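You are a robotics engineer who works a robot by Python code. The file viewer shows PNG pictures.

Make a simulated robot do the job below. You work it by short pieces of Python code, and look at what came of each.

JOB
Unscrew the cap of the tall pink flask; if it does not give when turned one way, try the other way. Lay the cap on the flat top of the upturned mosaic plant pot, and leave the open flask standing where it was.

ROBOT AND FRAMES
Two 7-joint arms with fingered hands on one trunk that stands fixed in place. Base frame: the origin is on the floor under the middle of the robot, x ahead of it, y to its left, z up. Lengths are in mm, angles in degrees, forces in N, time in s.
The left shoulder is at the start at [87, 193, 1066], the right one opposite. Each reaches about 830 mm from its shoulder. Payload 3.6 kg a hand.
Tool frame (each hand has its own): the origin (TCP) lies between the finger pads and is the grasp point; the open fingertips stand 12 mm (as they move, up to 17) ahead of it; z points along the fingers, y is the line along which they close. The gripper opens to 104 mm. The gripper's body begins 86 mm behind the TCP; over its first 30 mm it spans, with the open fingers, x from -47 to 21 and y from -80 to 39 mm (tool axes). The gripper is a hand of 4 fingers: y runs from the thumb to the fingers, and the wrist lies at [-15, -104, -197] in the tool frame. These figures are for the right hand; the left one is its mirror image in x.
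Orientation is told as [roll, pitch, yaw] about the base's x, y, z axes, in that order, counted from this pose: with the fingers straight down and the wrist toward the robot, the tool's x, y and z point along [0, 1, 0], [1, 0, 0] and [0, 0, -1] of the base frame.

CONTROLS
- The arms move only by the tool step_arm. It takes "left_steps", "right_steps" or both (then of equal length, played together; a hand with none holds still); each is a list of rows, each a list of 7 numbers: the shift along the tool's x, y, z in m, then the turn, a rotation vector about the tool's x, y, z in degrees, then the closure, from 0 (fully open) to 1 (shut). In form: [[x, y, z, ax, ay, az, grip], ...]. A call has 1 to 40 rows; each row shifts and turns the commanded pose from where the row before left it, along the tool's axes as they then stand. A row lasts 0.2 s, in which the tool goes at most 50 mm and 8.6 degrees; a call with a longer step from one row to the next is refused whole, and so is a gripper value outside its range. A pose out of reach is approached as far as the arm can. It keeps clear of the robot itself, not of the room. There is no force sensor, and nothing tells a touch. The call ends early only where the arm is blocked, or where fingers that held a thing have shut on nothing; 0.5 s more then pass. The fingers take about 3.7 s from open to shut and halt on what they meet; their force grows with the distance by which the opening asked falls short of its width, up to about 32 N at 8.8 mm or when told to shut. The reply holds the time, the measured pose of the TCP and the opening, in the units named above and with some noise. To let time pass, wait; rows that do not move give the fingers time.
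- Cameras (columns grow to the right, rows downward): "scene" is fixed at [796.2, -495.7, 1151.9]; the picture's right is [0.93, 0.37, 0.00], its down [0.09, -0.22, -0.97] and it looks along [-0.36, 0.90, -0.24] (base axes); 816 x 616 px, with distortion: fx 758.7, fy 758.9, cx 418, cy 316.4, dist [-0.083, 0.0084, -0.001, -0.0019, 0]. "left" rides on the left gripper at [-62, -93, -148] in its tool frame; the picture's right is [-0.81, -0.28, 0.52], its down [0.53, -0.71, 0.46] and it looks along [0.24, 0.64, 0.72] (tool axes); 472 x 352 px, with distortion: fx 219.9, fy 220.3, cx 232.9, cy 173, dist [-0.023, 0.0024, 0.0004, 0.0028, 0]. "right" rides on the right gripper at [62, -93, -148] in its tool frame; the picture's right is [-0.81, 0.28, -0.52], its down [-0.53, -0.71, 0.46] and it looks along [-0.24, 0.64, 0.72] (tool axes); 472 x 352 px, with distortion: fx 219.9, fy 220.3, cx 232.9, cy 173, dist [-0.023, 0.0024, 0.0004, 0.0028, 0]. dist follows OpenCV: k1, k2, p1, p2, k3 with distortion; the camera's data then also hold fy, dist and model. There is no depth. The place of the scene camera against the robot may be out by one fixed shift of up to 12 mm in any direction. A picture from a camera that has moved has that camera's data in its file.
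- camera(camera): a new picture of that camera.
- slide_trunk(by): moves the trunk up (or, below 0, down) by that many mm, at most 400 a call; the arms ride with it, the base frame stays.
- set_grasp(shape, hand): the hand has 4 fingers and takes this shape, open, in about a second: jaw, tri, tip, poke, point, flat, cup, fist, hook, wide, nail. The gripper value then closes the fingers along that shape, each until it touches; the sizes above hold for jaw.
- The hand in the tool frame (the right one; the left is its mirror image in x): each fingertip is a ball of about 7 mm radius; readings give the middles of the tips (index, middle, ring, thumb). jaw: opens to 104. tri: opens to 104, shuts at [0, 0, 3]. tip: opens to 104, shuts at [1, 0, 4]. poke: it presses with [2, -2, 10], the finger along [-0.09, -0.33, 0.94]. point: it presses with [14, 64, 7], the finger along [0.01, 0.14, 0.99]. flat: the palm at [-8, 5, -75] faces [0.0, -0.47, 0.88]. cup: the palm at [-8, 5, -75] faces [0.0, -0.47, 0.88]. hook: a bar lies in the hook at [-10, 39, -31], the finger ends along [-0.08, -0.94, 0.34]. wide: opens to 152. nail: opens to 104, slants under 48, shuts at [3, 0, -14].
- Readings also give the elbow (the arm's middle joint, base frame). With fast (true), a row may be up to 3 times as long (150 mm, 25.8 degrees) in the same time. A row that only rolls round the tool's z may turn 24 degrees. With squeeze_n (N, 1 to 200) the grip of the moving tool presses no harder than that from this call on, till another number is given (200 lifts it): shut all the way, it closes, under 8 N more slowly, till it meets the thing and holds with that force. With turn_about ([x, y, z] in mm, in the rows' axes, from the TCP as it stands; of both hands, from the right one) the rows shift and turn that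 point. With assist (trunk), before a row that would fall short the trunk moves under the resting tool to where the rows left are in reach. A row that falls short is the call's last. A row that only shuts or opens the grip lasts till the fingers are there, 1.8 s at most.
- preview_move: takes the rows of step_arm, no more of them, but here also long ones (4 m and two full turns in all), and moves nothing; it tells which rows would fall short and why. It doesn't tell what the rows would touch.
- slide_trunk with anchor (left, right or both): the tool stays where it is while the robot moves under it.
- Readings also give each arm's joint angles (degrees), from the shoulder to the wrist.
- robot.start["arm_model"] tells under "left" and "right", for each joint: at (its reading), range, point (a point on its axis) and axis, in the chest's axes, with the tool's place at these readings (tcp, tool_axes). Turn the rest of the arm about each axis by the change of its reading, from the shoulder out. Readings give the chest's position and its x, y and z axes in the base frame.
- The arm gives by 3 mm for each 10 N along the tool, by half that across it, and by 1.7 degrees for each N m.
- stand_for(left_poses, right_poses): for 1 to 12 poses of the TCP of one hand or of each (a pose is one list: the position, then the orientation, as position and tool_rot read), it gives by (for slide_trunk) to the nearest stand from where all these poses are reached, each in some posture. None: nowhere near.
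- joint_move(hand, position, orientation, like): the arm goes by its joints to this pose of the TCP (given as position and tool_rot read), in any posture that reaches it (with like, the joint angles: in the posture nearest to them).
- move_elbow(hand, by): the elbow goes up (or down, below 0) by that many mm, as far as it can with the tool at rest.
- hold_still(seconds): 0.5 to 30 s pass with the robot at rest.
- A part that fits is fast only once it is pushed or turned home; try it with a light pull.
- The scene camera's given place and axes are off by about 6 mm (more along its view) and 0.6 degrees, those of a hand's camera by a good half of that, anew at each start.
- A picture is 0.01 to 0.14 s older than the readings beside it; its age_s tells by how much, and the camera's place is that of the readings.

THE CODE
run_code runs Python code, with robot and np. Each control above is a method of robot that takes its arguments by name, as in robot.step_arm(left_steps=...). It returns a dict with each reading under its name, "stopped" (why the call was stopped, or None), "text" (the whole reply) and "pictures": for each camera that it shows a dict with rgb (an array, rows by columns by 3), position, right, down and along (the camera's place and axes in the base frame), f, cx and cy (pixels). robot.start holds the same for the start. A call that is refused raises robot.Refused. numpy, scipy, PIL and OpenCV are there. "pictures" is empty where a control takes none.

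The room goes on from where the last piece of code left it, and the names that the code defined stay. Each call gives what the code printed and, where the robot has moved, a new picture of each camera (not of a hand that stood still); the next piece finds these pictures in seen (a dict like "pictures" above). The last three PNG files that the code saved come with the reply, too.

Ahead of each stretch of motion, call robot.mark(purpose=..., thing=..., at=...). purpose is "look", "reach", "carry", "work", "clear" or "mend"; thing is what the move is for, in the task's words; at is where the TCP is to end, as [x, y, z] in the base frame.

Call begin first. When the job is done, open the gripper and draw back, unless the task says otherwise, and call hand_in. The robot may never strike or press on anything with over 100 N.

Request:
begin()

```text
The code runs in /workdir/runs/start0.
time_s: 0.0
left_position: [371.0, 447.3, 1135.8]
left_tool_rot: [0.0, 0.0, 0.0]
left_gripper_width: 103.8
left_shape: jaw
left_fingertips: [[-5.6, 58.0, 2.4], [10.9, 59.2, 3.7], [27.8, 59.6, 0.3], [0.3, -58.1, 1.5]]
left_joint angles: [24.4, 91.3, 65.6, 102.9, 95.2, -107.8, 14.8]
left_elbow: [105.7, 502.1, 1096.8]
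right_position: [478.4, 17.6, 1167.0]
right_tool_rot: [0.0, -0.2, 0.0]
right_gripper_width: 103.9
right_shape: jaw
right_fingertips: [[7.0, 58.0, 3.6], [-10.8, 58.5, 3.6], [-27.9, 59.3, 0.1], [0.1, -58.5, 2.9]]
right_joint angles: [154.7, 16.0, -69.0, 92.5, -96.0, 109.3, -105.7]
right_elbow: [347.9, -249.1, 1229.4]
trunk travel left (down, up): [-295.0, 241.0]
chest position: [71.4, 0.2, 1078.0]
chest axes: [[0.8243, 0.0, -0.5662], [0.0, 1.0, 0.0], [0.5662, 0.0, 0.8243]]
at 0 s; pictures: scene, right, left
```

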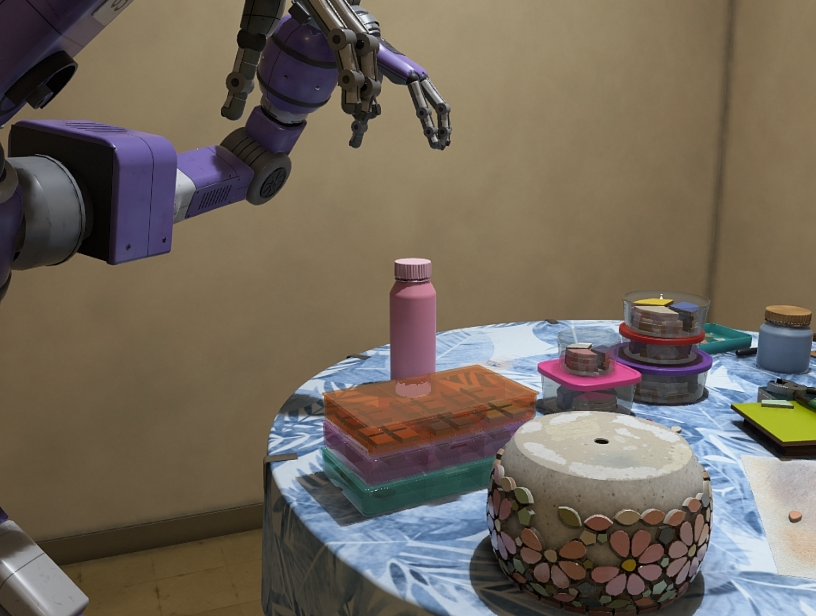

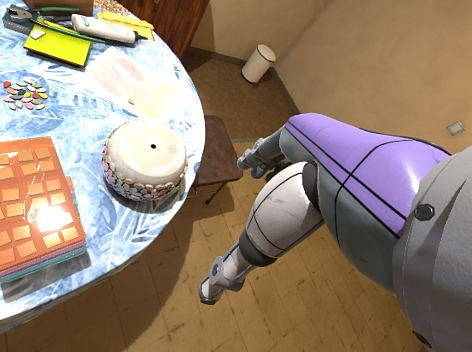

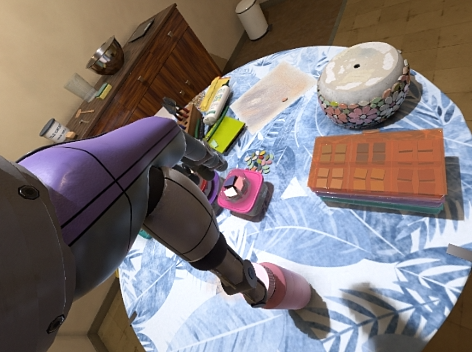

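```python
import cv2, json
from PIL import Image
S=robot.start
print(S.keys())
for k,p in S['pictures'].items():
    print(k,{a:(b if a!='rgb' else b.shape) for a,b in p.items()})
print(S['arm_model'])
def crop(p,box,s,name):
    im=Image.fromarray(p['rgb']).crop(box); im=im.resize((im.width*s,im.height*s),Image.BICUBIC); im.save(name)
P0=S['pictures']
crop(P0['scene'],(340,240,500,420),6,'a.png')
crop(P0['left'],(220,230,340,340),8,'b.png')
crop(P0['scene'],(470,390,730,616),4,'c.png')
```

```text
dict_keys(['stopped', 'text', 'time_s', 'left_position', 'left_tool_rot', 'left_gripper_width', 'left_shape', 'left_fingertips', 'left_joint angles', 'left_elbow', 'right_position', 'right_tool_rot', 'right_gripper_width', 'right_shape', 'right_fingertips', 'right_joint angles', 'right_elbow', 'trunk travel left (down, up)', 'chest position', 'chest axes', 'pictures', 'arm_model'])
scene {'position': array([ 796.2, -495.7, 1151.9]), 'right': array([0.9291, 0.3699, 0.    ]), 'down': array([ 0.0883, -0.2218, -0.9711]), 'along': array([-0.3592,  0.9022, -0.2387]), 'f': 758.7, 'cx': 418.0, 'cy': 316.4, 'fy': 758.9, 'dist': array([-0.083 ,  0.0084, -0.001 , -0.0019,  0.    ]), 'model': 'radial', 'age_s': 0.043, 'rgb': (616, 816, 3)}
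right {'position': array([ 383.6,   81.1, 1315.4]), 'right': array([ 0.2742, -0.8111,  0.5166]), 'down': array([-0.7137, -0.5317, -0.4559]), 'along': array([ 0.6445, -0.2438, -0.7247]), 'f': 219.9, 'cx': 232.9, 'cy': 173.0, 'fy': 220.3, 'dist': array([-0.023 ,  0.0024,  0.0004,  0.0028,  0.    ]), 'model': 'radial', 'age_s': 0.035, 'rgb': (352, 472, 3)}
left {'position': array([ 278.8,  385.4, 1284.5]), 'right': array([-0.2757, -0.8094, -0.5185]), 'down': array([-0.7117,  0.5344, -0.4559]), 'along': array([ 0.6462,  0.2433, -0.7235]), 'f': 219.9, 'cx': 232.9, 'cy': 173.0, 'fy': 220.3, 'dist': array([-0.023 ,  0.0024,  0.0004,  0.0028,  0.    ]), 'model': 'radial', 'age_s': 0.018, 'rgb': (352, 472, 3)}
{'left': {'at': [24.35, 91.33, 65.59, 102.89, 95.19, -107.76, 14.81], 'range': [[-66.0, 170.0], [-23.0, 147.0], [-147.0, 147.0], [2.0, 144.0], [-164.0, 164.0], [-115.0, 115.0], [-172.0, 172.0]], 'point': [[20.0, 124.6, 0.0], [20.0, 192.6, 0.0], [19.1, 286.2, 2.0], [17.0, 503.9, 35.8], [17.1, 509.7, 132.3], [17.7, 462.0, 322.2], [69.8, 462.0, 304.7]], 'axis': [[0.0, -1.0, 0.0], [0.911, 0.0, 0.4124], [0.0096, -0.9997, -0.0212], [1.0, 0.0096, -0.0008], [-0.0032, 0.2437, -0.9698], [-0.0814, -0.9667, -0.2426], [-0.9482, 0.0002, 0.3176]], 'slides': [False, False, False, False, False, False, False], 'tcp': [215.4, 447.0, 218.7], 'tool_axes': [[0.0003, 1.0, 0.0003], [0.8243, -0.0004, 0.5662], [0.5662, 0.0001, -0.8243]]}, 'right': {'at': [154.71, 15.99, -69.01, 92.54, -96.01, 109.26, -105.67], 'range': [[-66.0, 170.0], [-23.0, 147.0], [-147.0, 147.0], [2.0, 144.0], [-164.0, 164.0], [-115.0, 115.0], [-172.0, 172.0]], 'point': [[20.0, -124.6, 0.0], [20.0, -192.6, 0.0], [58.4, -218.4, 81.4], [141.9, -252.4, 282.4], [132.2, -175.5, 340.2], [86.8, 2.5, 408.1], [138.9, 2.5, 390.6]], 'axis':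 [[0.0, -1.0, 0.0], [0.9042, 0.0, -0.4272], [0.4107, -0.2754, 0.8692], [-0.8863, -0.3443, 0.3096], [-0.232, 0.9089, 0.3466], [-0.3057, 0.2702, -0.913], [0.9483, 0.0002, -0.3175]], 'slides': [False, False, False, False, False, False, False], 'tcp': [284.5, 17.6, 304.6], 'tool_axes': [[-0.0001, 1.0, 0.0001], [0.8242, 0.0001, 0.5662], [0.5662, 0.0001, -0.8242]]}}
at 0 s; pictures: a.png, b.png, c.png
```

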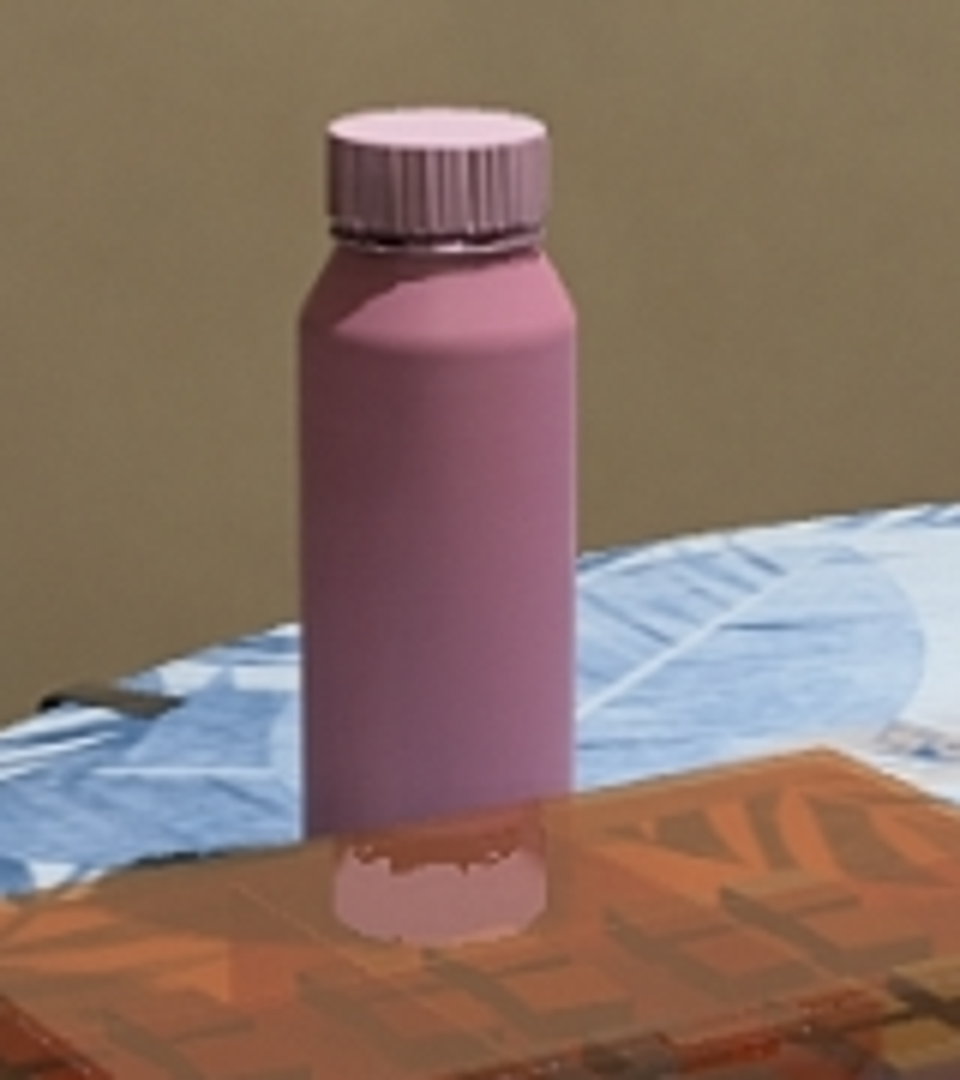

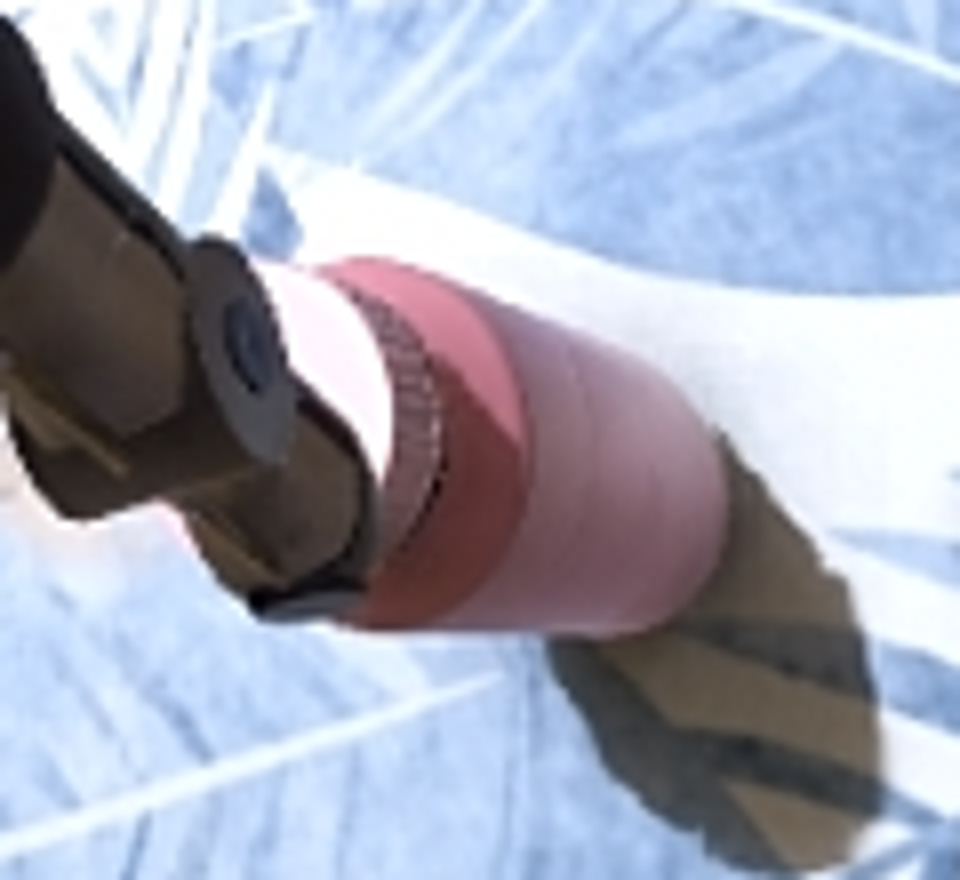

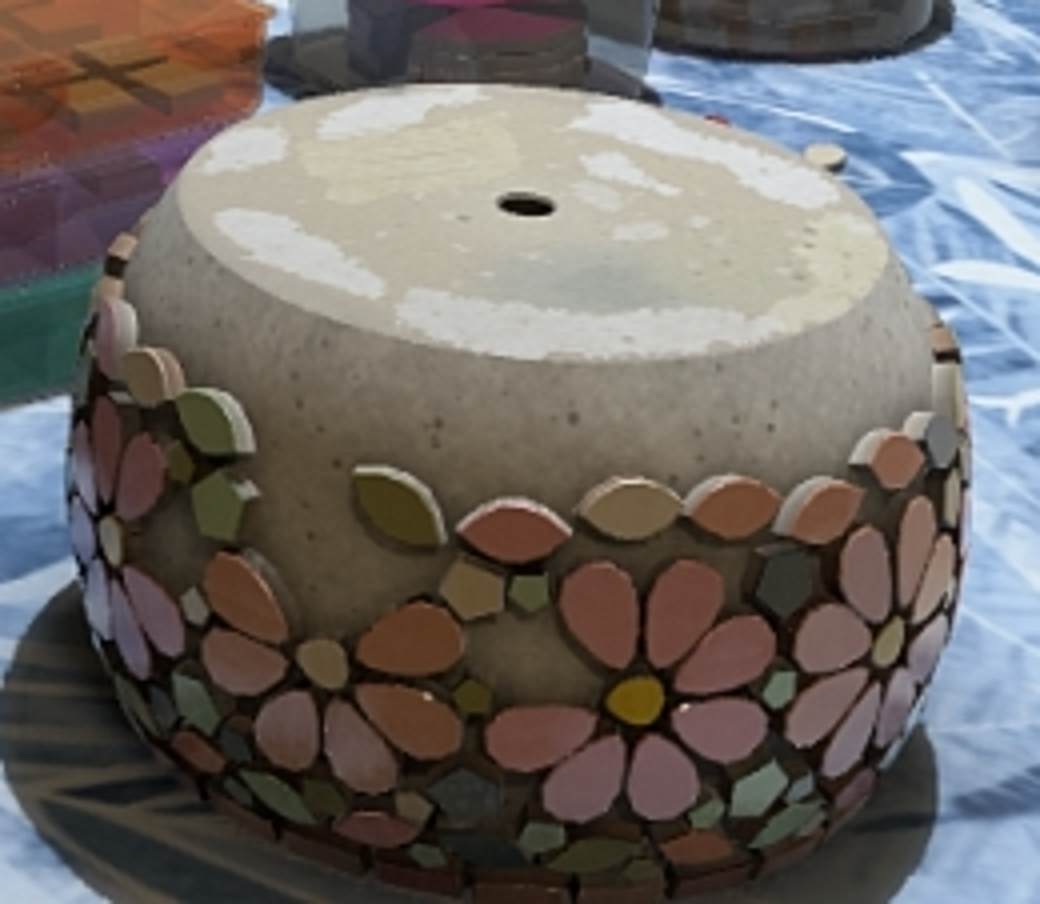

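```python
from scipy.spatial.transform import Rotation as Rot
from scipy.optimize import least_squares
def K(p): return np.array([[p['f'],0,p['cx']],[0,p['fy'],p['cy']],[0,0,1.]])
def Rc(p): return np.array([p['right'],p['down'],p['along']])
def ray(p,uv):
    n=cv2.undistortPoints(np.array([[uv]],float),K(p),np.array(p['dist'],float))[0,0]
    d=Rc(p).T@np.array([n[0],n[1],1]); return np.array(p['position'],float),d/np.linalg.norm(d)
def proj(p,X):
    X=np.atleast_2d(np.array(X,float)); c=(X-p['position'])@Rc(p).T
    return cv2.projectPoints(c,np.zeros(3),np.zeros(3),K(p),np.array(p['dist'],float))[0][:,0]
def tri(obs):
    A=np.zeros((3,3));b=np.zeros(3);rs=[ray(p,uv) for p,uv in obs]
    for o,d in rs:
        M=np.eye(3)-np.outer(d,d);A+=M;b+=M@o
    X=np.linalg.solve(A,b)
    return X,[round(float(np.linalg.norm(np.cross(X-o,d))),1) for o,d in rs]
def onz(p,uv,z):
    o,d=ray(p,uv); return o+d*(z-o[2])/d[2]
np.set_printoptions(precision=1,suppress=True)
def dark(p,u,v,r):
    g=p['rgb'][v-r:v+r+1,u-r:u+r+1].astype(float).mean(2); w=np.clip(np.median(g)*0.8-g,0,None)
    yy,xx=np.mgrid[v-r:v+r+1,u-r:u+r+1]; return (w*xx).sum()/w.sum(),(w*yy).sum()/w.sum()
sc,L,R=P0['scene'],P0['left'],P0['right']
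h=[(sc,dark(sc,601,441,10)),(R,dark(R,153,146,6)),(L,dark(L,356,66,6))]
print([x[1] for x in h]); print(tri(h)); print(tri(h[:2]),tri(h[1:]),tri([h[0],h[2]]))
print('cap top',tri([(sc,(412.5,261)),(L,(253,283))]))
crop(L,(280,20,472,240),5,'a.png'); crop(R,(0,100,200,320),5,'b.png'); crop(sc,(250,320,660,540),3,'c.png')
```

```text
[(np.float64(601.2053645103243), np.float64(441.056995436786)), (np.float64(152.91084997147746), np.float64(145.95158014831716)), (np.float64(356.37728014236984), np.float64(65.71481536408126))]
(array([711.1, 142.7, 879.8]), [7.6, 5.1, 2.7])
(array([712.2, 144.1, 879.7]), [6.3, 6.3]) (array([706. , 142. , 880.1]), [1.3, 1.3]) (array([713.3, 142.6, 881.3]), [5.1, 5.1])
cap top (array([371.2, 531.6, 960.2]), [7.3, 7.3])
at 0 s; pictures: a.png, b.png, c.png
```

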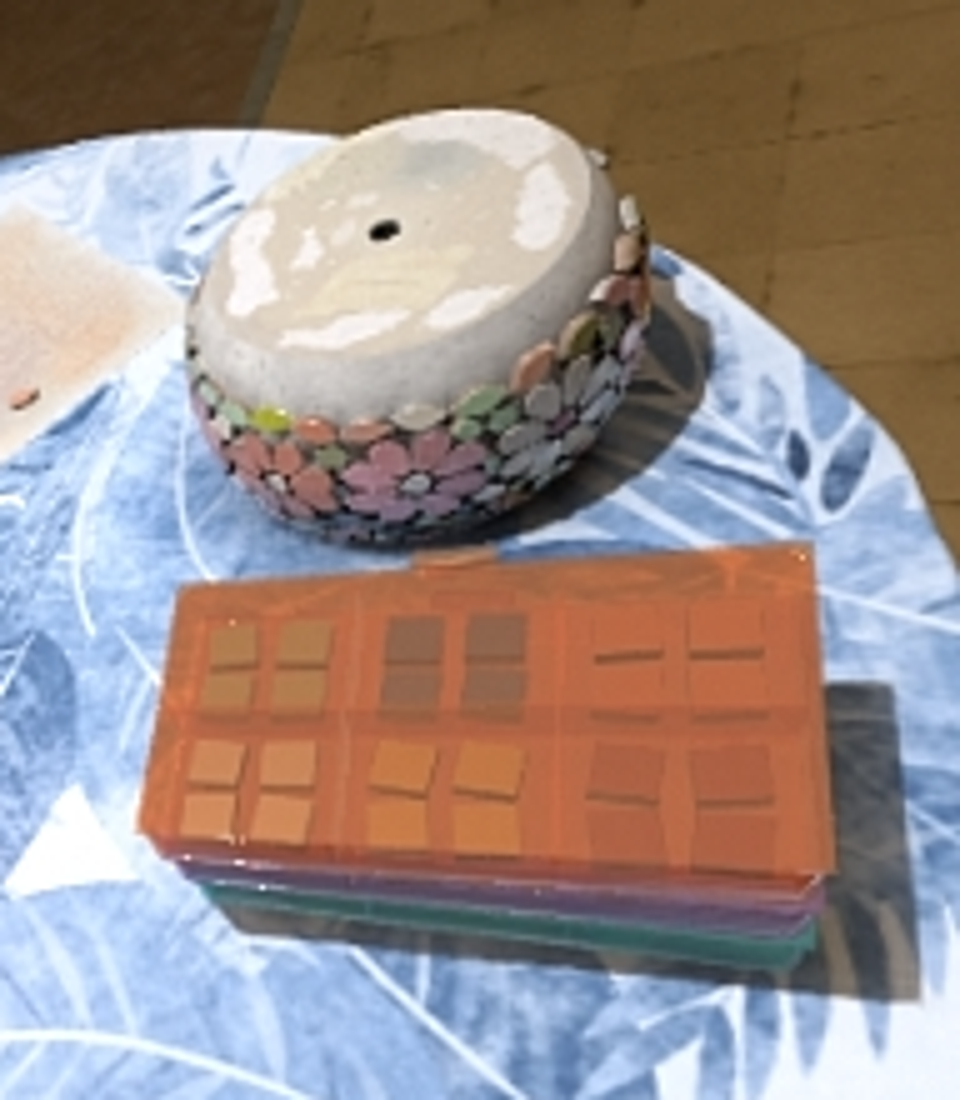

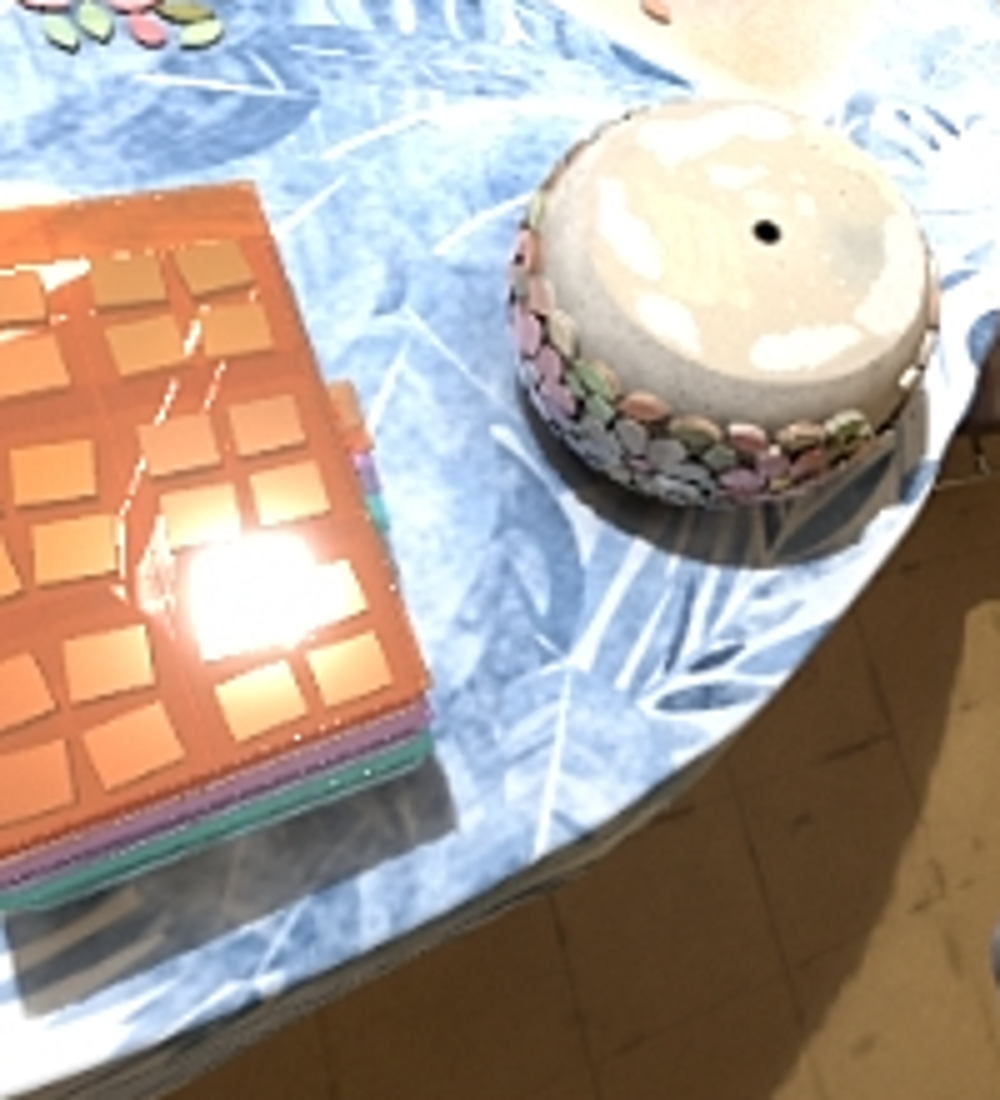

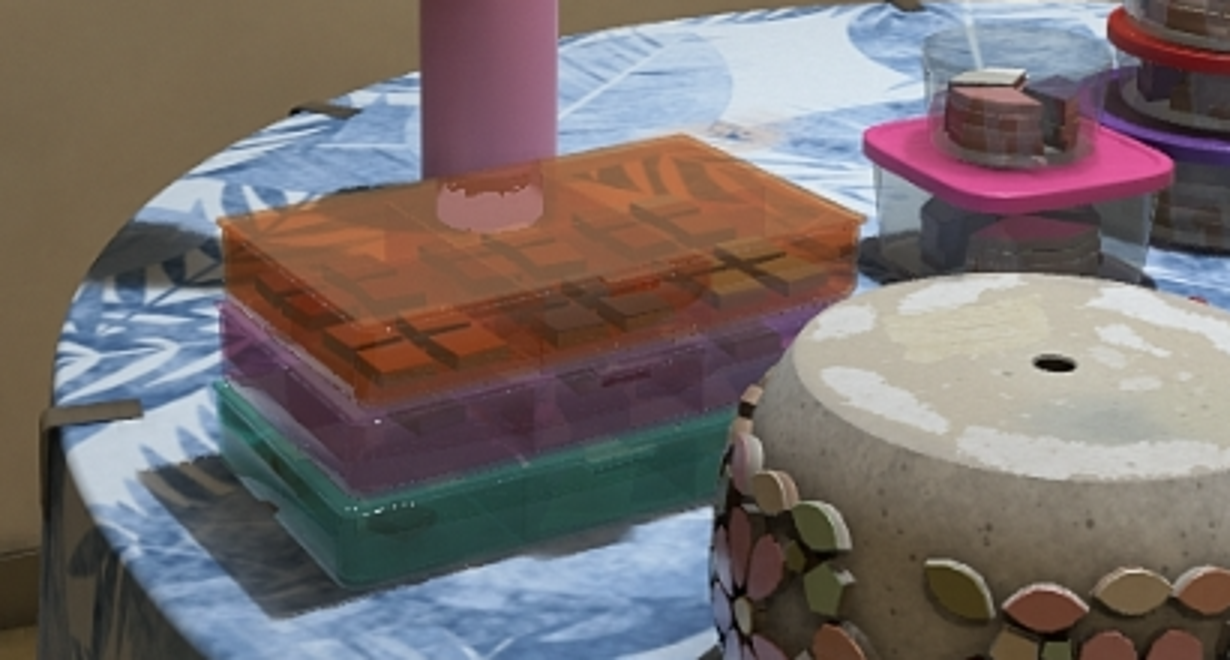

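```python
R0=np.array([[0,1,0],[1,0,0],[0,0,-1.]]).T
def Rtool(rpy): return Rot.from_euler('xyz',rpy,degrees=True).as_matrix()@R0
def rpy(Rm): return Rot.from_matrix(Rm@R0.T).as_euler('xyz',degrees=True)
def tips(s,h): return np.array(s[h+'_position'])+np.array(s[h+'_fingertips'])@Rtool(s[h+'_tool_rot']).T
def over(p,box,s,name,pts=(),lines=()):
    im=np.array(Image.fromarray(p['rgb']).crop(box).resize(((box[2]-box[0])*s,(box[3]-box[1])*s),Image.BICUBIC))
    f=lambda uv:tuple(int(round(x)) for x in ((np.array(uv)+.5-box[:2])*s))
    for X in pts: cv2.circle(im,f(proj(p,X)[0]),4,(0,255,0),-1)
    for l in lines:
        q=[f(u) for u in proj(p,l)]
        for a,b in zip(q,q[1:]): cv2.line(im,a,b,(0,255,0),1)
    Image.fromarray(im).save(name)
over(sc,(200,40,470,170),5,'a.png',list(tips(S,'left'))+list(tips(S,'right')))
c=lambda u,v:(u-.5,v-.5)
corr={'A':[(sc,c(322.3,393.3)),(L,c(447.2,194.4))],'B':[(sc,c(477,364.7)),(L,c(307.4,185.8))],
'C':[(sc,c(538.7,392.3)),(L,c(316,137.4)),(R,c(50.4,136.2))],'D':[(sc,c(369.3,430)),(L,c(442.6,128.2)),(R,c(85.6,237.2))],
'tile':[(sc,(795.5,516)),(L,c(284.8,99.8)),(R,c(131.2,101.8))],'hole':h}
for k,v in corr.items(): print(k,tri(v))
over(L,(130,100,350,340),5,'b.png',list(tips(S,'left')))
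crop(sc,(620,280,816,600),4,'c.png')
```

```text
A (array([385.9, 221.8, 860.6]), [6.0, 6.0])
B (array([520.1, 387.7, 860.1]), [4.9, 4.9])
C (array([614.9, 311.4, 858.1]), [8.3, 2.6, 5.9])
D (array([481.1, 142.1, 859. ]), [7.7, 2.7, 5.0])
tile (array([899.1, 293.1, 762.7]), [7.4, 2.5, 6.3])
hole (array([711.1, 142.7, 879.8]), [7.6, 5.1, 2.7])
at 0 s; pictures: a.png, b.png, c.png
```

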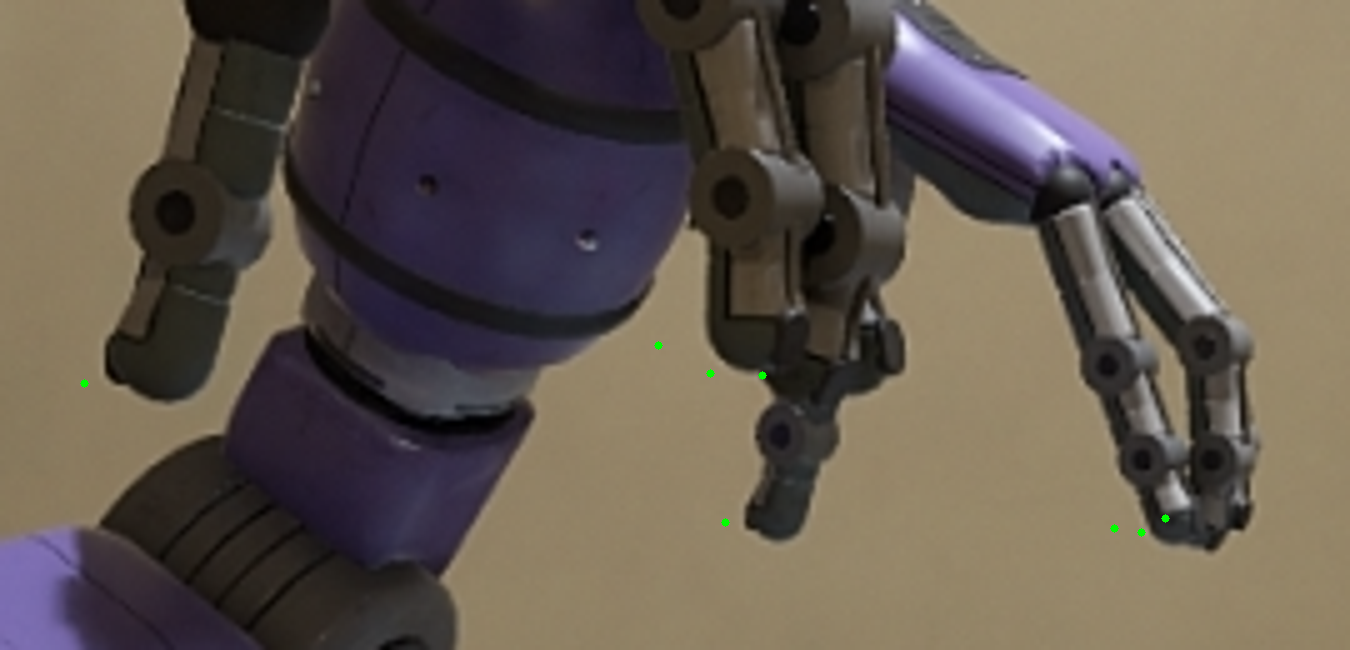

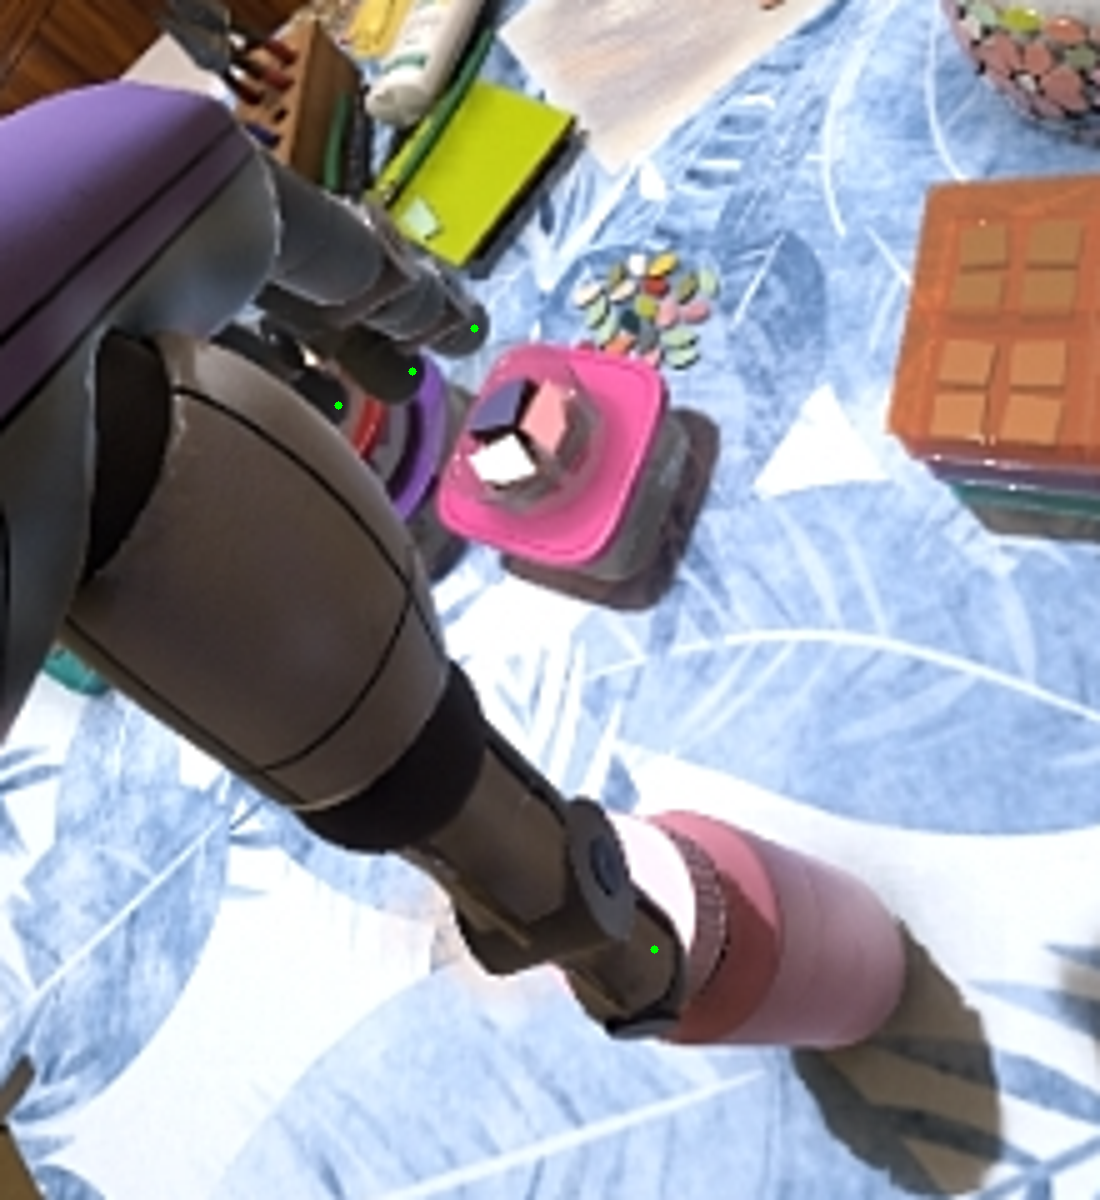

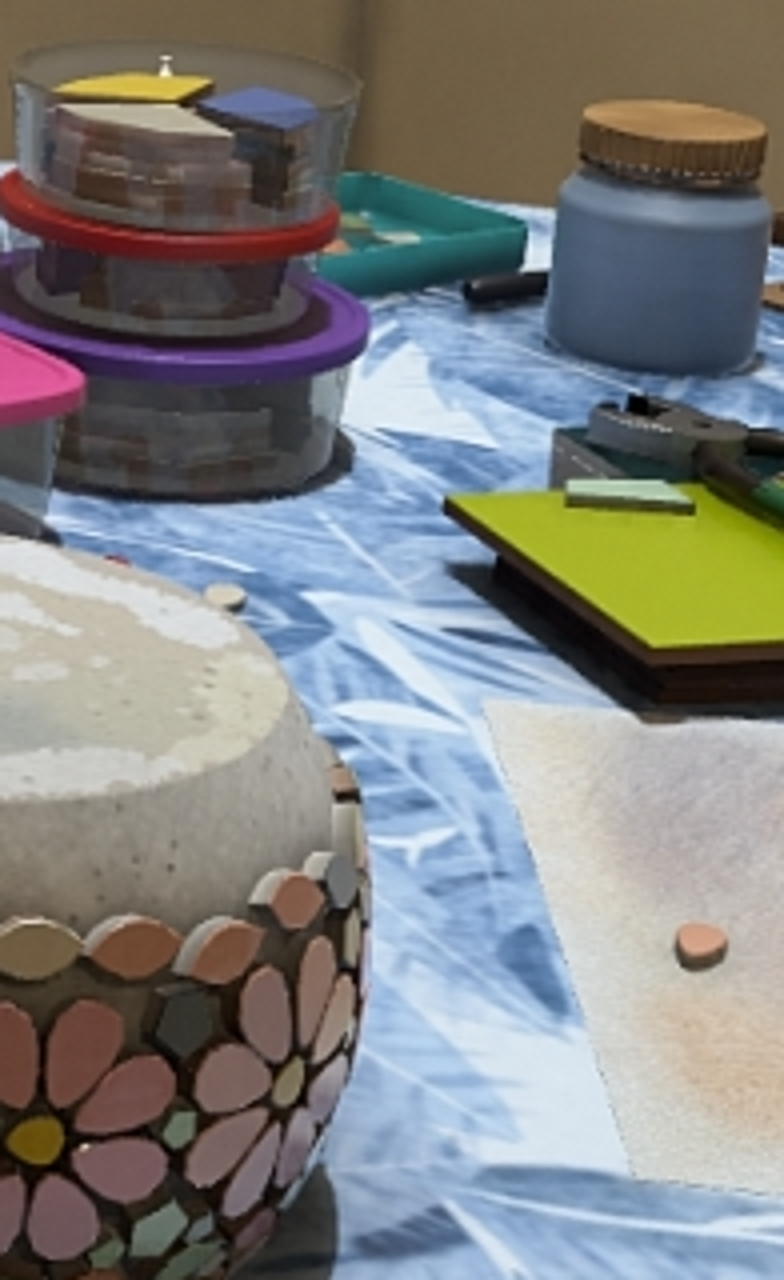

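```python
def adj(p,x):
    q=dict(p); M=Rc(p).T@Rot.from_rotvec(np.radians(x[3:6])).as_matrix()
    q['position']=p['position']+Rc(p).T@x[:3]; q['right'],q['down'],q['along']=M.T; return q
f5=lambda u,v:(200+u/5-.5,40+v/5-.5)
known=[(tips(S,'right')[3],f5(167,359)),(tips(S,'left')[3],f5(780,515)),(tips(S,'right')[2],f5(752,325)),(tips(S,'left')[0],f5(1170,519))]
corr['paper']=[(sc,c(620+483/4,280+700/4)),(L,c(130+614/5,100+176/5))]
corr['green']=[(sc,c(620+445/4,280+495/4)),(L,c(130+462/5,100+268/5))]
corr['green2']=[(sc,c(620+650/4,280+648/4)),(L,c(130+574/5,100+115/5))]
names=list(corr)
def cams(x): return {id(sc):adj(sc,x[:6]),id(L):adj(L,x[6:12]),id(R):adj(R,x[12:18])}
def res(x):
    C=cams(x); r=[x[:6]/[8,8,10,.6,.6,.6],x[6:12]/[2.5,2.5,3,.3,.3,.3],x[12:18]/[2.5,2.5,3,.3,.3,.3]]
    for X,uv in known: r.append((proj(C[id(sc)],X)[0]-uv)/1.2)
    for i,n in enumerate(names):
        for p,uv in corr[n]: r.append((proj(C[id(p)],x[18+3*i:21+3*i])[0]-uv)/.5)
    return np.concatenate(r)
x0=np.concatenate([np.zeros(18)]+[tri(corr[n])[0] for n in names])
sol=least_squares(res,x0); X=sol.x
print(np.round(X[:18].reshape(3,6),2).tolist(),sol.cost)
for i,n in enumerate(names): print(n,X[18+3*i:21+3*i])
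CAL={'scene':X[:6],'left':X[6:12],'right':X[12:18]}
sc2,L2=adj(sc,CAL['scene']),adj(L,CAL['left'])
# flask axis: scene centre line, left camera silhouettes
g6=lambda u,v:(340+u/6-.5,240+v/6-.5); g8=lambda u,v:(220+u/8-.5,230+v/8-.5)
sil=[(sc2,g6(299,340)),(sc2,g6(578,340)),(sc2,g6(303,800)),(sc2,g6(574,780)),(L2,g8(500,298)),(L2,g8(620,350)),(L2,g8(420,629)),(L2,g8(540,634))]
def r2(x):
    out=[]
    for p,uv in sil:
        o,d=ray(p,uv); d=d[:2]/np.linalg.norm(d[:2]); e=x[:2]-o[:2]; out.append(abs(d[0]*e[1]-d[1]*e[0])-x[2])
    return out
s2=least_squares(r2,[360,520,33]); print(s2.x,s2.fun)
F=s2.x[:2]
def zat(p,uv,xy):
    o,d=ray(p,uv); t=(np.array(xy)-o[:2])@d[:2]/(d[:2]@d[:2]); return o+t*d
for n,uv in dict(topL=(328,129),topR=(548,129),botL=(328,222),botR=(550,222),sh=(299,322)).items(): print(n,zat(sc2,g6(*uv),F))
```

```text
[[-10.46, 3.79, 0.83, 0.1, -0.22, -0.14], [1.54, 0.53, -0.18, -0.07, 0.07, -0.05], [0.54, 0.07, -2.3, 0.03, 0.06, 0.13]] 5.588059608653103
A [379.7 217.2 858.9]
B [511.4 384.1 860.5]
C [608.7 309.  860.3]
D [476.5 139.9 858.5]
tile [891.8 291.5 765.3]
hole [704.7 141.7 881.1]
paper [838.4 443.6 763.3]
green [824.5 562.3 788.1]
green2 [884.6 444.1 787.4]
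[365.2 525.   34.5] [ 0.2  0.2  0.1  0.   0.2 -0.5 -0.5  0.1]
topL [340.3 514.1 961.9]
topR [390.3 534.7 962. ]
botL [340.1 514.  938.7]
botR [390.9 534.9 938.7]
sh [333.5 510.9 913.5]
at 0 s; pictures: none, as the robot has not moved
```

```python
def row(p0,Ra,p1,Rb,g):
    return list(Ra.T@(np.array(p1,float)-p0)/1000)+list(np.degrees(Rot.from_matrix(Ra.T@Rb).as_rotvec()))+[float(g)]
def rows_from(p,Rm,poses):
    out=[]; p=np.array(p,float)
    for q,Rq,g in poses:
        out.append([float(v) for v in row(p,Rm,q,Rq,g)]); p,Rm=np.array(q,float),Rq
    return out
def Rside(az,tilt=0):
    a,t=np.radians([az,tilt]); z=np.array([np.cos(a)*np.cos(t),np.sin(a)*np.cos(t),-np.sin(t)]); y=np.array([np.sin(a),-np.cos(a),0]); return np.array([np.cross(y,z),y,z]).T
def pose(s,h): return np.array(s[h+'_position'],float),Rtool(s[h+'_tool_rot'])
for az in (70,80,90,100):
  for tilt in (0,15):
    Rm=Rside(az,tilt); p=np.array([*F,865])+Rm[:,2]*8
    a=robot.stand_for(right_poses=[[*map(float,p),*map(float,rpy(Rm))]])
    b=robot.preview_move(right_steps=rows_from(*pose(S,'right'),[(p-Rm[:,2]*90+[0,0,40],Rm,0),(p,Rm,0)]))
    print(az,tilt,a['text'],'|',b['text'])
print(b.keys())
```

```text
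70 0 by: None | right hand would fall short: row 1, 2 (row 1: the arm would meet the robot's body; short by 415.0 mm and 73.0 degrees; no clear posture reaches the last pose from here; with assist the robot looks for a place from which the rows are in reach)
right fingertips at the last pose, as now bent (base frame): [[422.0, 516.0, 872.0], [423.0, 516.0, 855.0], [422.0, 512.0, 838.0], [312.0, 555.0, 866.0]]
70 15 by: None | right hand would fall short: row 1, 2 (row 1: the arm would meet the robot's body; short by 429.0 mm and 64.0 degrees; no clear posture reaches the last pose from here; with assist the robot looks for a place from which the rows are in reach)
right fingertips at the last pose, as now bent (base frame): [[422.0, 517.0, 869.0], [422.0, 513.0, 852.0], [419.0, 505.0, 837.0], [311.0, 554.0, 864.0]]
80 0 by: None | right hand would fall short: row 1, 2 (row 1: the arm would meet the robot's body; short by 110.0 mm and 19.0 degrees; no clear posture reaches the last pose from here; with assist the robot looks for a place from which the rows are in reach)
right fingertips at the last pose, as now bent (base frame): [[423.0, 526.0, 872.0], [424.0, 527.0, 855.0], [423.0, 523.0, 838.0], [307.0, 545.0, 866.0]]
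80 15 by: None | right hand would fall short: row 1, 2 (row 1: the arm would meet the robot's body; short by 399.0 mm and 59.0 degrees; no clear posture reaches the last pose from here; with assist the robot looks for a place from which the rows are in reach)
right fingertips at the last pose, as now bent (base frame): [[423.0, 527.0, 869.0], [423.0, 523.0, 852.0], [422.0, 515.0, 837.0], [307.0, 545.0, 864.0]]
90 0 by: None | right hand would fall short: row 1, 2 (row 1: joint 5 at its end (1 is at the shoulder); short by 123.0 mm and 21.0 degrees; no clear posture reaches the last pose from here; with assist the robot looks for a place from which the rows are in reach)
right fingertips at the last pose, as now bent (base frame): [[422.0, 536.0, 872.0], [423.0, 537.0, 855.0], [422.0, 533.0, 838.0], [305.0, 535.0, 866.0]]
90 15 by: None | right hand would fall short: row 1, 2 (row 1: the arm would meet the robot's body; short by 54.0 mm and 8.0 degrees; no clear posture reaches the last pose from here; with assist the robot looks for a place from which the rows are in reach)
right fingertips at the last pose, as now bent (base frame): [[422.0, 537.0, 869.0], [423.0, 534.0, 852.0], [423.0, 526.0, 837.0], [305.0, 535.0, 864.0]]
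100 0 by: None | right hand would fall short: row 1, 2 (row 1: joint 5 at its end (1 is at the shoulder); short by 120.0 mm and 21.0 degrees; no clear posture reaches the last pose from here; with assist the robot looks for a place from which the rows are in reach)
right fingertips at the last pose, as now bent (base frame): [[419.0, 546.0, 872.0], [420.0, 547.0, 855.0], [420.0, 543.0, 838.0], [304.0, 525.0, 866.0]]
100 15 by: None | right hand would fall short: row 1, 2 (row 1: joint 5 at its end (1 is at the shoulder); short by 51.0 mm and 8.0 degrees; no clear posture reaches the last pose from here; with assist the robot looks for a place from which the rows are in reach)
right fingertips at the last pose, as now bent (base frame): [[419.0, 547.0, 869.0], [420.0, 544.0, 852.0], [422.0, 536.0, 837.0], [304.0, 524.0, 864.0]]
dict_keys(['stopped', 'text', 'right hand would fall short', 'right fingertips at the last pose, as now bent (base frame)', 'pictures'])
at 0 s; pictures: scene
```

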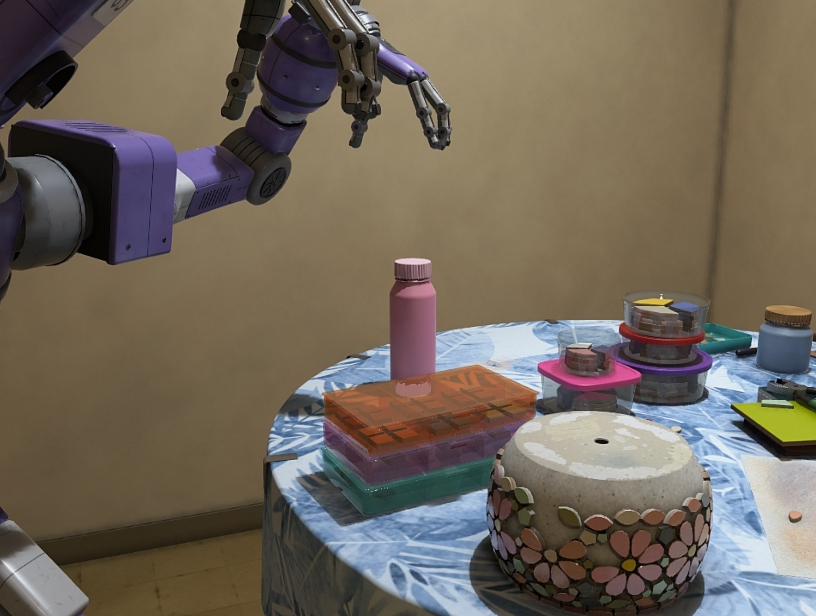

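```python
import time
t=time.time()
for z in (870,895):
  for az in (90,100,110,120,135):
    o=[]
    for tilt in (0,15,30,45):
      Rm=Rside(az,tilt); p=np.array([*F,z])+Rm[:,2]*3
      a=robot.stand_for(right_poses=[[*map(float,p),*map(float,rpy(Rm))]])
      o.append(a['by'])
    print(z,az,o,round(time.time()-t))
```

```text
870 90 [None, None, None, None] 0
870 100 [None, None, None, None] 1
870 110 [None, None, None, None] 1
870 120 [None, None, None, None] 2
870 135 [None, None, None, None] 3
895 90 [None, None, None, None] 3
895 100 [None, None, None, None] 4
895 110 [None, None, None, None] 4
895 120 [None, None, None, None] 5
895 135 [None, None, None, None] 5
at 0 s; pictures: scene
```

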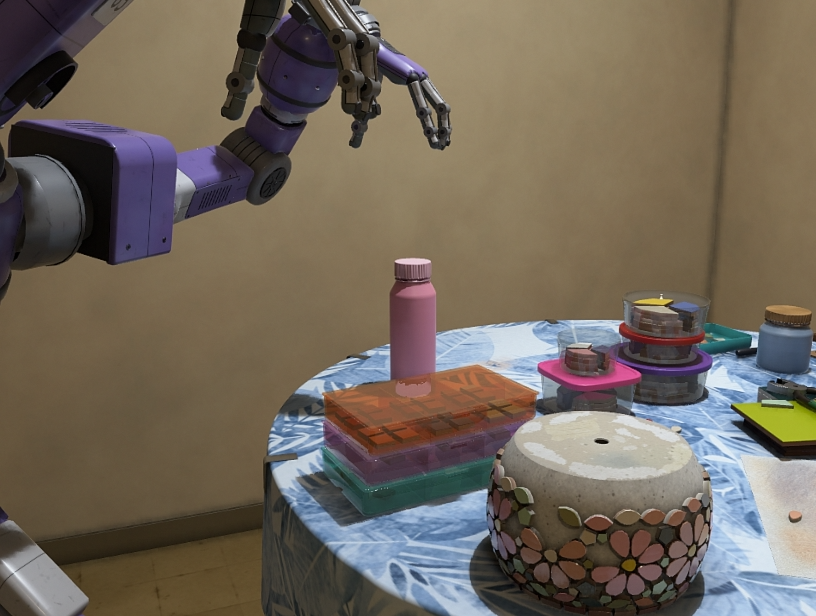

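```python
AM=S['arm_model']
def chest(s): return np.array(s['chest position'],float),np.array(s['chest axes'],float).T
def rotm(a,t):
    Kk=np.array([[0,-a[2],a[1]],[a[2],0,-a[0]],[-a[1],a[0],0]]); return np.eye(3)+np.sin(t)*Kk+(1-np.cos(t))*Kk@Kk
MD={h:dict(at=np.array(m['at']),rg=np.array(m['range']),pt=np.array(m['point']),ax=np.array([np.array(a)/np.linalg.norm(a) for a in m['axis']]),tcp=np.array(m['tcp']),T=np.array(m['tool_axes']).T) for h,m in AM.items()}
def fk(h,q,ch):
    m=MD[h]; t,Rm=ch[0].copy(),ch[1].copy(); pts=[];axs=[]
    for i in range(7):
        pts.append(Rm@m['pt'][i]+t); axs.append(Rm@m['ax'][i])
        Q=rotm(m['ax'][i],np.radians(q[i]-m['at'][i])); t=t+Rm@(m['pt'][i]-Q@m['pt'][i]); Rm=Rm@Q
    return Rm@m['tcp']+t,Rm@m['T'],np.array(pts),np.array(axs)
def ik(h,p,Rm,q,ch,it=60):
    m=MD[h]; q=np.array(q,float); lo,hi=m['rg'][:,0]+2,m['rg'][:,1]-2
    for k in range(it):
        a,B,pts,axs=fk(h,q,ch); e=np.r_[(p-a)/300,Rot.from_matrix(Rm@B.T).as_rotvec()]
        if np.linalg.norm(e)<1e-3 and k>3: return q,True
        J=np.r_[np.cross(axs,a-pts).T/300,axs.T]; Ji=J.T@np.linalg.inv(J@J.T+1e-3*np.eye(6))
        u=(q-(lo+hi)/2)/((hi-lo)/2); n=-(np.eye(7)-Ji@J)@(u**7)*(0.1 if k<8 else 0)
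        d=np.degrees(Ji@e+n); d*=min(1,15/np.abs(d).max()); q=np.clip(q+d,lo,hi)
    return q,False
CH=chest(S)
print(fk('left',S['left_joint angles'],CH)[::2])
# table edge
edge=[onz(sc2,uv,761) for uv in [(268,445),(285,402),(330,368),(390,345),(470,328),(540,320),(285,500),(330,550),(400,598)]]+[onz(L2,uv,761) for uv in [(330,46),(430,80),(468,140),(120,285),(140,345)]]
edge=np.array(edge); tc=least_squares(lambda x:np.linalg.norm(edge[:,:2]-x[:2],axis=1)-x[2],[700,500,500]); print('table',tc.x,tc.fun)
def RsideL(az,tilt=0):
    a,t=np.radians([az,tilt]); z=np.array([np.cos(a)*np.cos(t),np.sin(a)*np.cos(t),-np.sin(t)]); y=np.array([-np.sin(a),np.cos(a),0]); return np.array([np.cross(y,z),y,z]).T
for az in (-60,-40,-20,0,20):
  for tilt in (0,15):
    Rm=RsideL(az,tilt); p=np.array([*F,865])+Rm[:,2]*8
    b=robot.preview_move(left_steps=rows_from(*pose(S,'left'),[(p-Rm[:,2]*90+[0,0,100],Rm,0),(p-Rm[:,2]*80,Rm,0),(p,Rm,0)]))
    q,ok=ik('left',p,Rm,S['left_joint angles'],CH)
    print(az,tilt,q,ok,fk('left',q,CH)[2][3],b['text'].split('\n')[0])
for pp in ([705,142,895],[680,128,895]):
  for yaw in (0,20,40):
    print(pp,yaw,robot.preview_move(right_steps=rows_from(*pose(S,'right'),[(np.array(pp)+[0,0,60],Rtool([0,0,yaw]),0),(pp,Rtool([0,0,yaw]),0)]))['text'].split('\n')[0])
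```

```text
(array([ 372.5,  447.2, 1136.4]), array([[  87.9,  124.8, 1066.7],
       [  87.9,  192.8, 1066.7],
       [  88.3,  286.4, 1068.8],
       [ 105.6,  504.1, 1097.7],
       [ 160.3,  509.9, 1177.3],
       [ 268.1,  462.3, 1333.6],
       [ 301.2,  462.3, 1289.7]]))
table [750.3 558.3 560.9] [ 0.4 -0.6 -4.4 -8.6 -5.8  8.9  2.6  5.7  9.1 -8.6  0.8 -4.5 -0.1  5.1]
-60 0 [ 29.6  29.4  68.8  78.3 105.4 -90.2  13.9] True [ 76.3 369.8 808.3] every row is in reach
-60 15 [ 26.6  32.3  68.4  85.2  97.4 -89.9  13.1] True [ 64.3 382.5 818.4] every row is in reach
-40 0 [ 32.4  14.2  76.8  98.3  91.2 -78.9  22. ] True [ 83.9 297.  771.1] every row is in reach
-40 15 [ 28.5  18.2  74.5 104.6  82.1 -80.   24.7] True [ 65.7 317.1 779.9] every row is in reach
-20 0 [ 36.8   0.1  79.6 114.4  75.7 -66.2  27.4] True [105.7 222.1 755.2] every row is in reach
-20 15 [ 31.6   5.2  75.2 120.8  63.1 -69.6  35.5] True [ 79.6 249.2 758.5] every row is in reach
0 0 [ 41.  -13.1  77.  125.7  57.3 -49.2  32.5] True [129.6 149.8 759.1] every row is in reach
0 15 [ 34.8  -6.7  70.  132.3  37.2 -57.8  48.5] True [ 99.7 183.4 753.7] left hand would fall short: row 1 (row 1: joint 4 at its end (1 is at the shoulder); short by 14.0 mm and 9.0 degrees; another posture of the arm reaches the last pose; with assist the robot looks for a place from which the rows are in reach)
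20 0 [ 41.1 -21.   65.9 130.2  22.1 -26.4  54.7] False [134.2 105.9 769.2] left hand would fall short: row 1, 2, 3 (row 1: joint 4 at its end (1 is at the shoulder); short by 89.0 mm and 61.0 degrees; another posture of the arm reaches the last pose; with assist the robot looks for a place from which the rows are in reach)
20 15 [ 39.2 -16.7  60.1 136.9   0.1 -46.9  68.1] True [127.6 127.6 762.8] left hand would fall short: row 1, 2, 3 (row 1: joint 4 at its end (1 is at the shoulder); short by 79.0 mm and 56.0 degrees; another posture of the arm reaches the last pose; with assist the robot looks for a place from which the rows are in reach)
[705, 142, 895] 0 right hand would fall short: row 1, 2 (row 1: the arm would meet the robot's body; short by 15.0 mm and 0.0 degrees; the last pose is in reach with the trunk moved by -100.0 mm; with assist the robot looks for a place from which the rows are in reach)
[705, 142, 895] 20 every row is in reach
[705, 142, 895] 40 right hand would fall short: row 1, 2 (row 1: joint 7 at its end (1 is at the shoulder); short by 24.0 mm and 3.0 degrees; another posture of the arm reaches the last pose; with assist the robot looks for a place from which the rows are in reach)
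[680, 128, 895] 0 every row is in reach
[680, 128, 895] 20 every row is in reach
[680, 128, 895] 40 every row is in reach
at 0 s; pictures: scene
```

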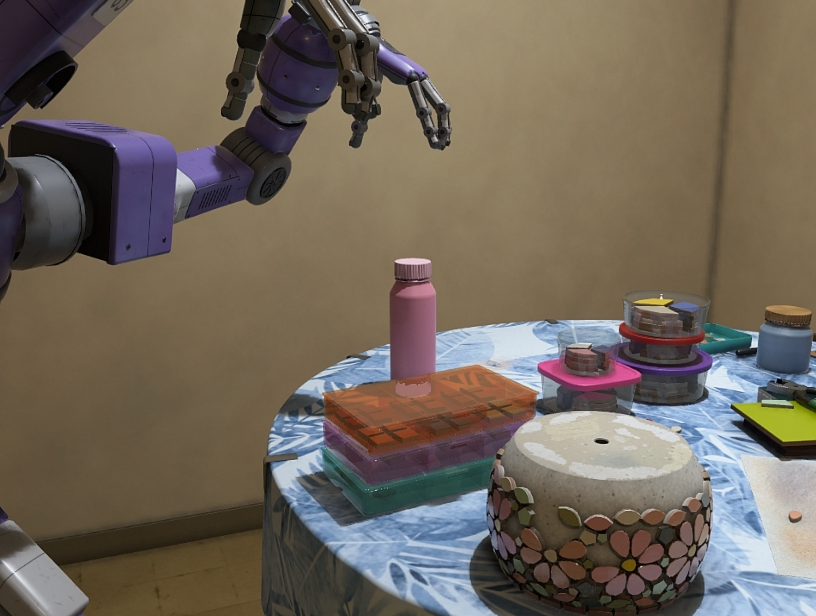

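```python
import re
def first_short(b,h):
    k=h+' hand would fall short'
    if k not in b: return None,''
    t=[l for l in b['text'].split('\n') if l.startswith(k)][0]
    return int(re.search(r'row (\d+)',t).group(1)),re.search(r'\(row \d+: ([^;(]*)',t).group(1)
t=time.time()
for W in ([450,50,1090],[450,150,1090],[520,100,1090],[400,0,1050],[350,0,1000],[400,0,1000],[450,0,1000],[500,0,1000],[400,-80,1000],[400,-80,950],[350,-50,900]):
    o=[]
    for sg in (1,-1):
        ps=[(W,Rtool([0,0,0]),0)]+[(W,Rtool([0,0,sg*8*i]),0) for i in range(1,28)]
        n,why=first_short(robot.preview_move(right_steps=rows_from(*pose(S,'right'),ps)),'right')
        o.append((None if n is None else sg*8*(n-2),why))
    print(W,o,round(time.time()-t))
```

```text
[450, 50, 1090] [(72, 'joint 7 at its end '), (-16, "the arm would meet the robot's body")] 2
[450, 150, 1090] [(72, 'joint 7 at its end '), (-8, "the arm would meet the robot's body")] 3
[520, 100, 1090] [(64, 'joint 7 at its end '), (-64, 'joint 2, 6 at its end ')] 5
[400, 0, 1050] [(80, 'joint 7 at its end '), (-16, "the arm would meet the robot's body")] 7
[350, 0, 1000] [(-8, "the arm would meet the robot's body"), (8, "the arm would meet the robot's body")] 10
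[400, 0, 1000] [(80, 'joint 7 at its end '), (None, '')] 11
[450, 0, 1000] [(72, 'joint 7 at its end '), (None, '')] 12
[500, 0, 1000] [(64, 'joint 7 at its end '), (-144, 'joint 3, 6 at its end ')] 13
[400, -80, 1000] [(72, 'joint 7 at its end '), (None, '')] 14
[400, -80, 950] [(64, 'joint 7 at its end '), (None, '')] 15
[350, -50, 900] [(-8, 'joint 4 at its end '), (8, 'joint 4 at its end ')] 17
at 0 s; pictures: scene
```

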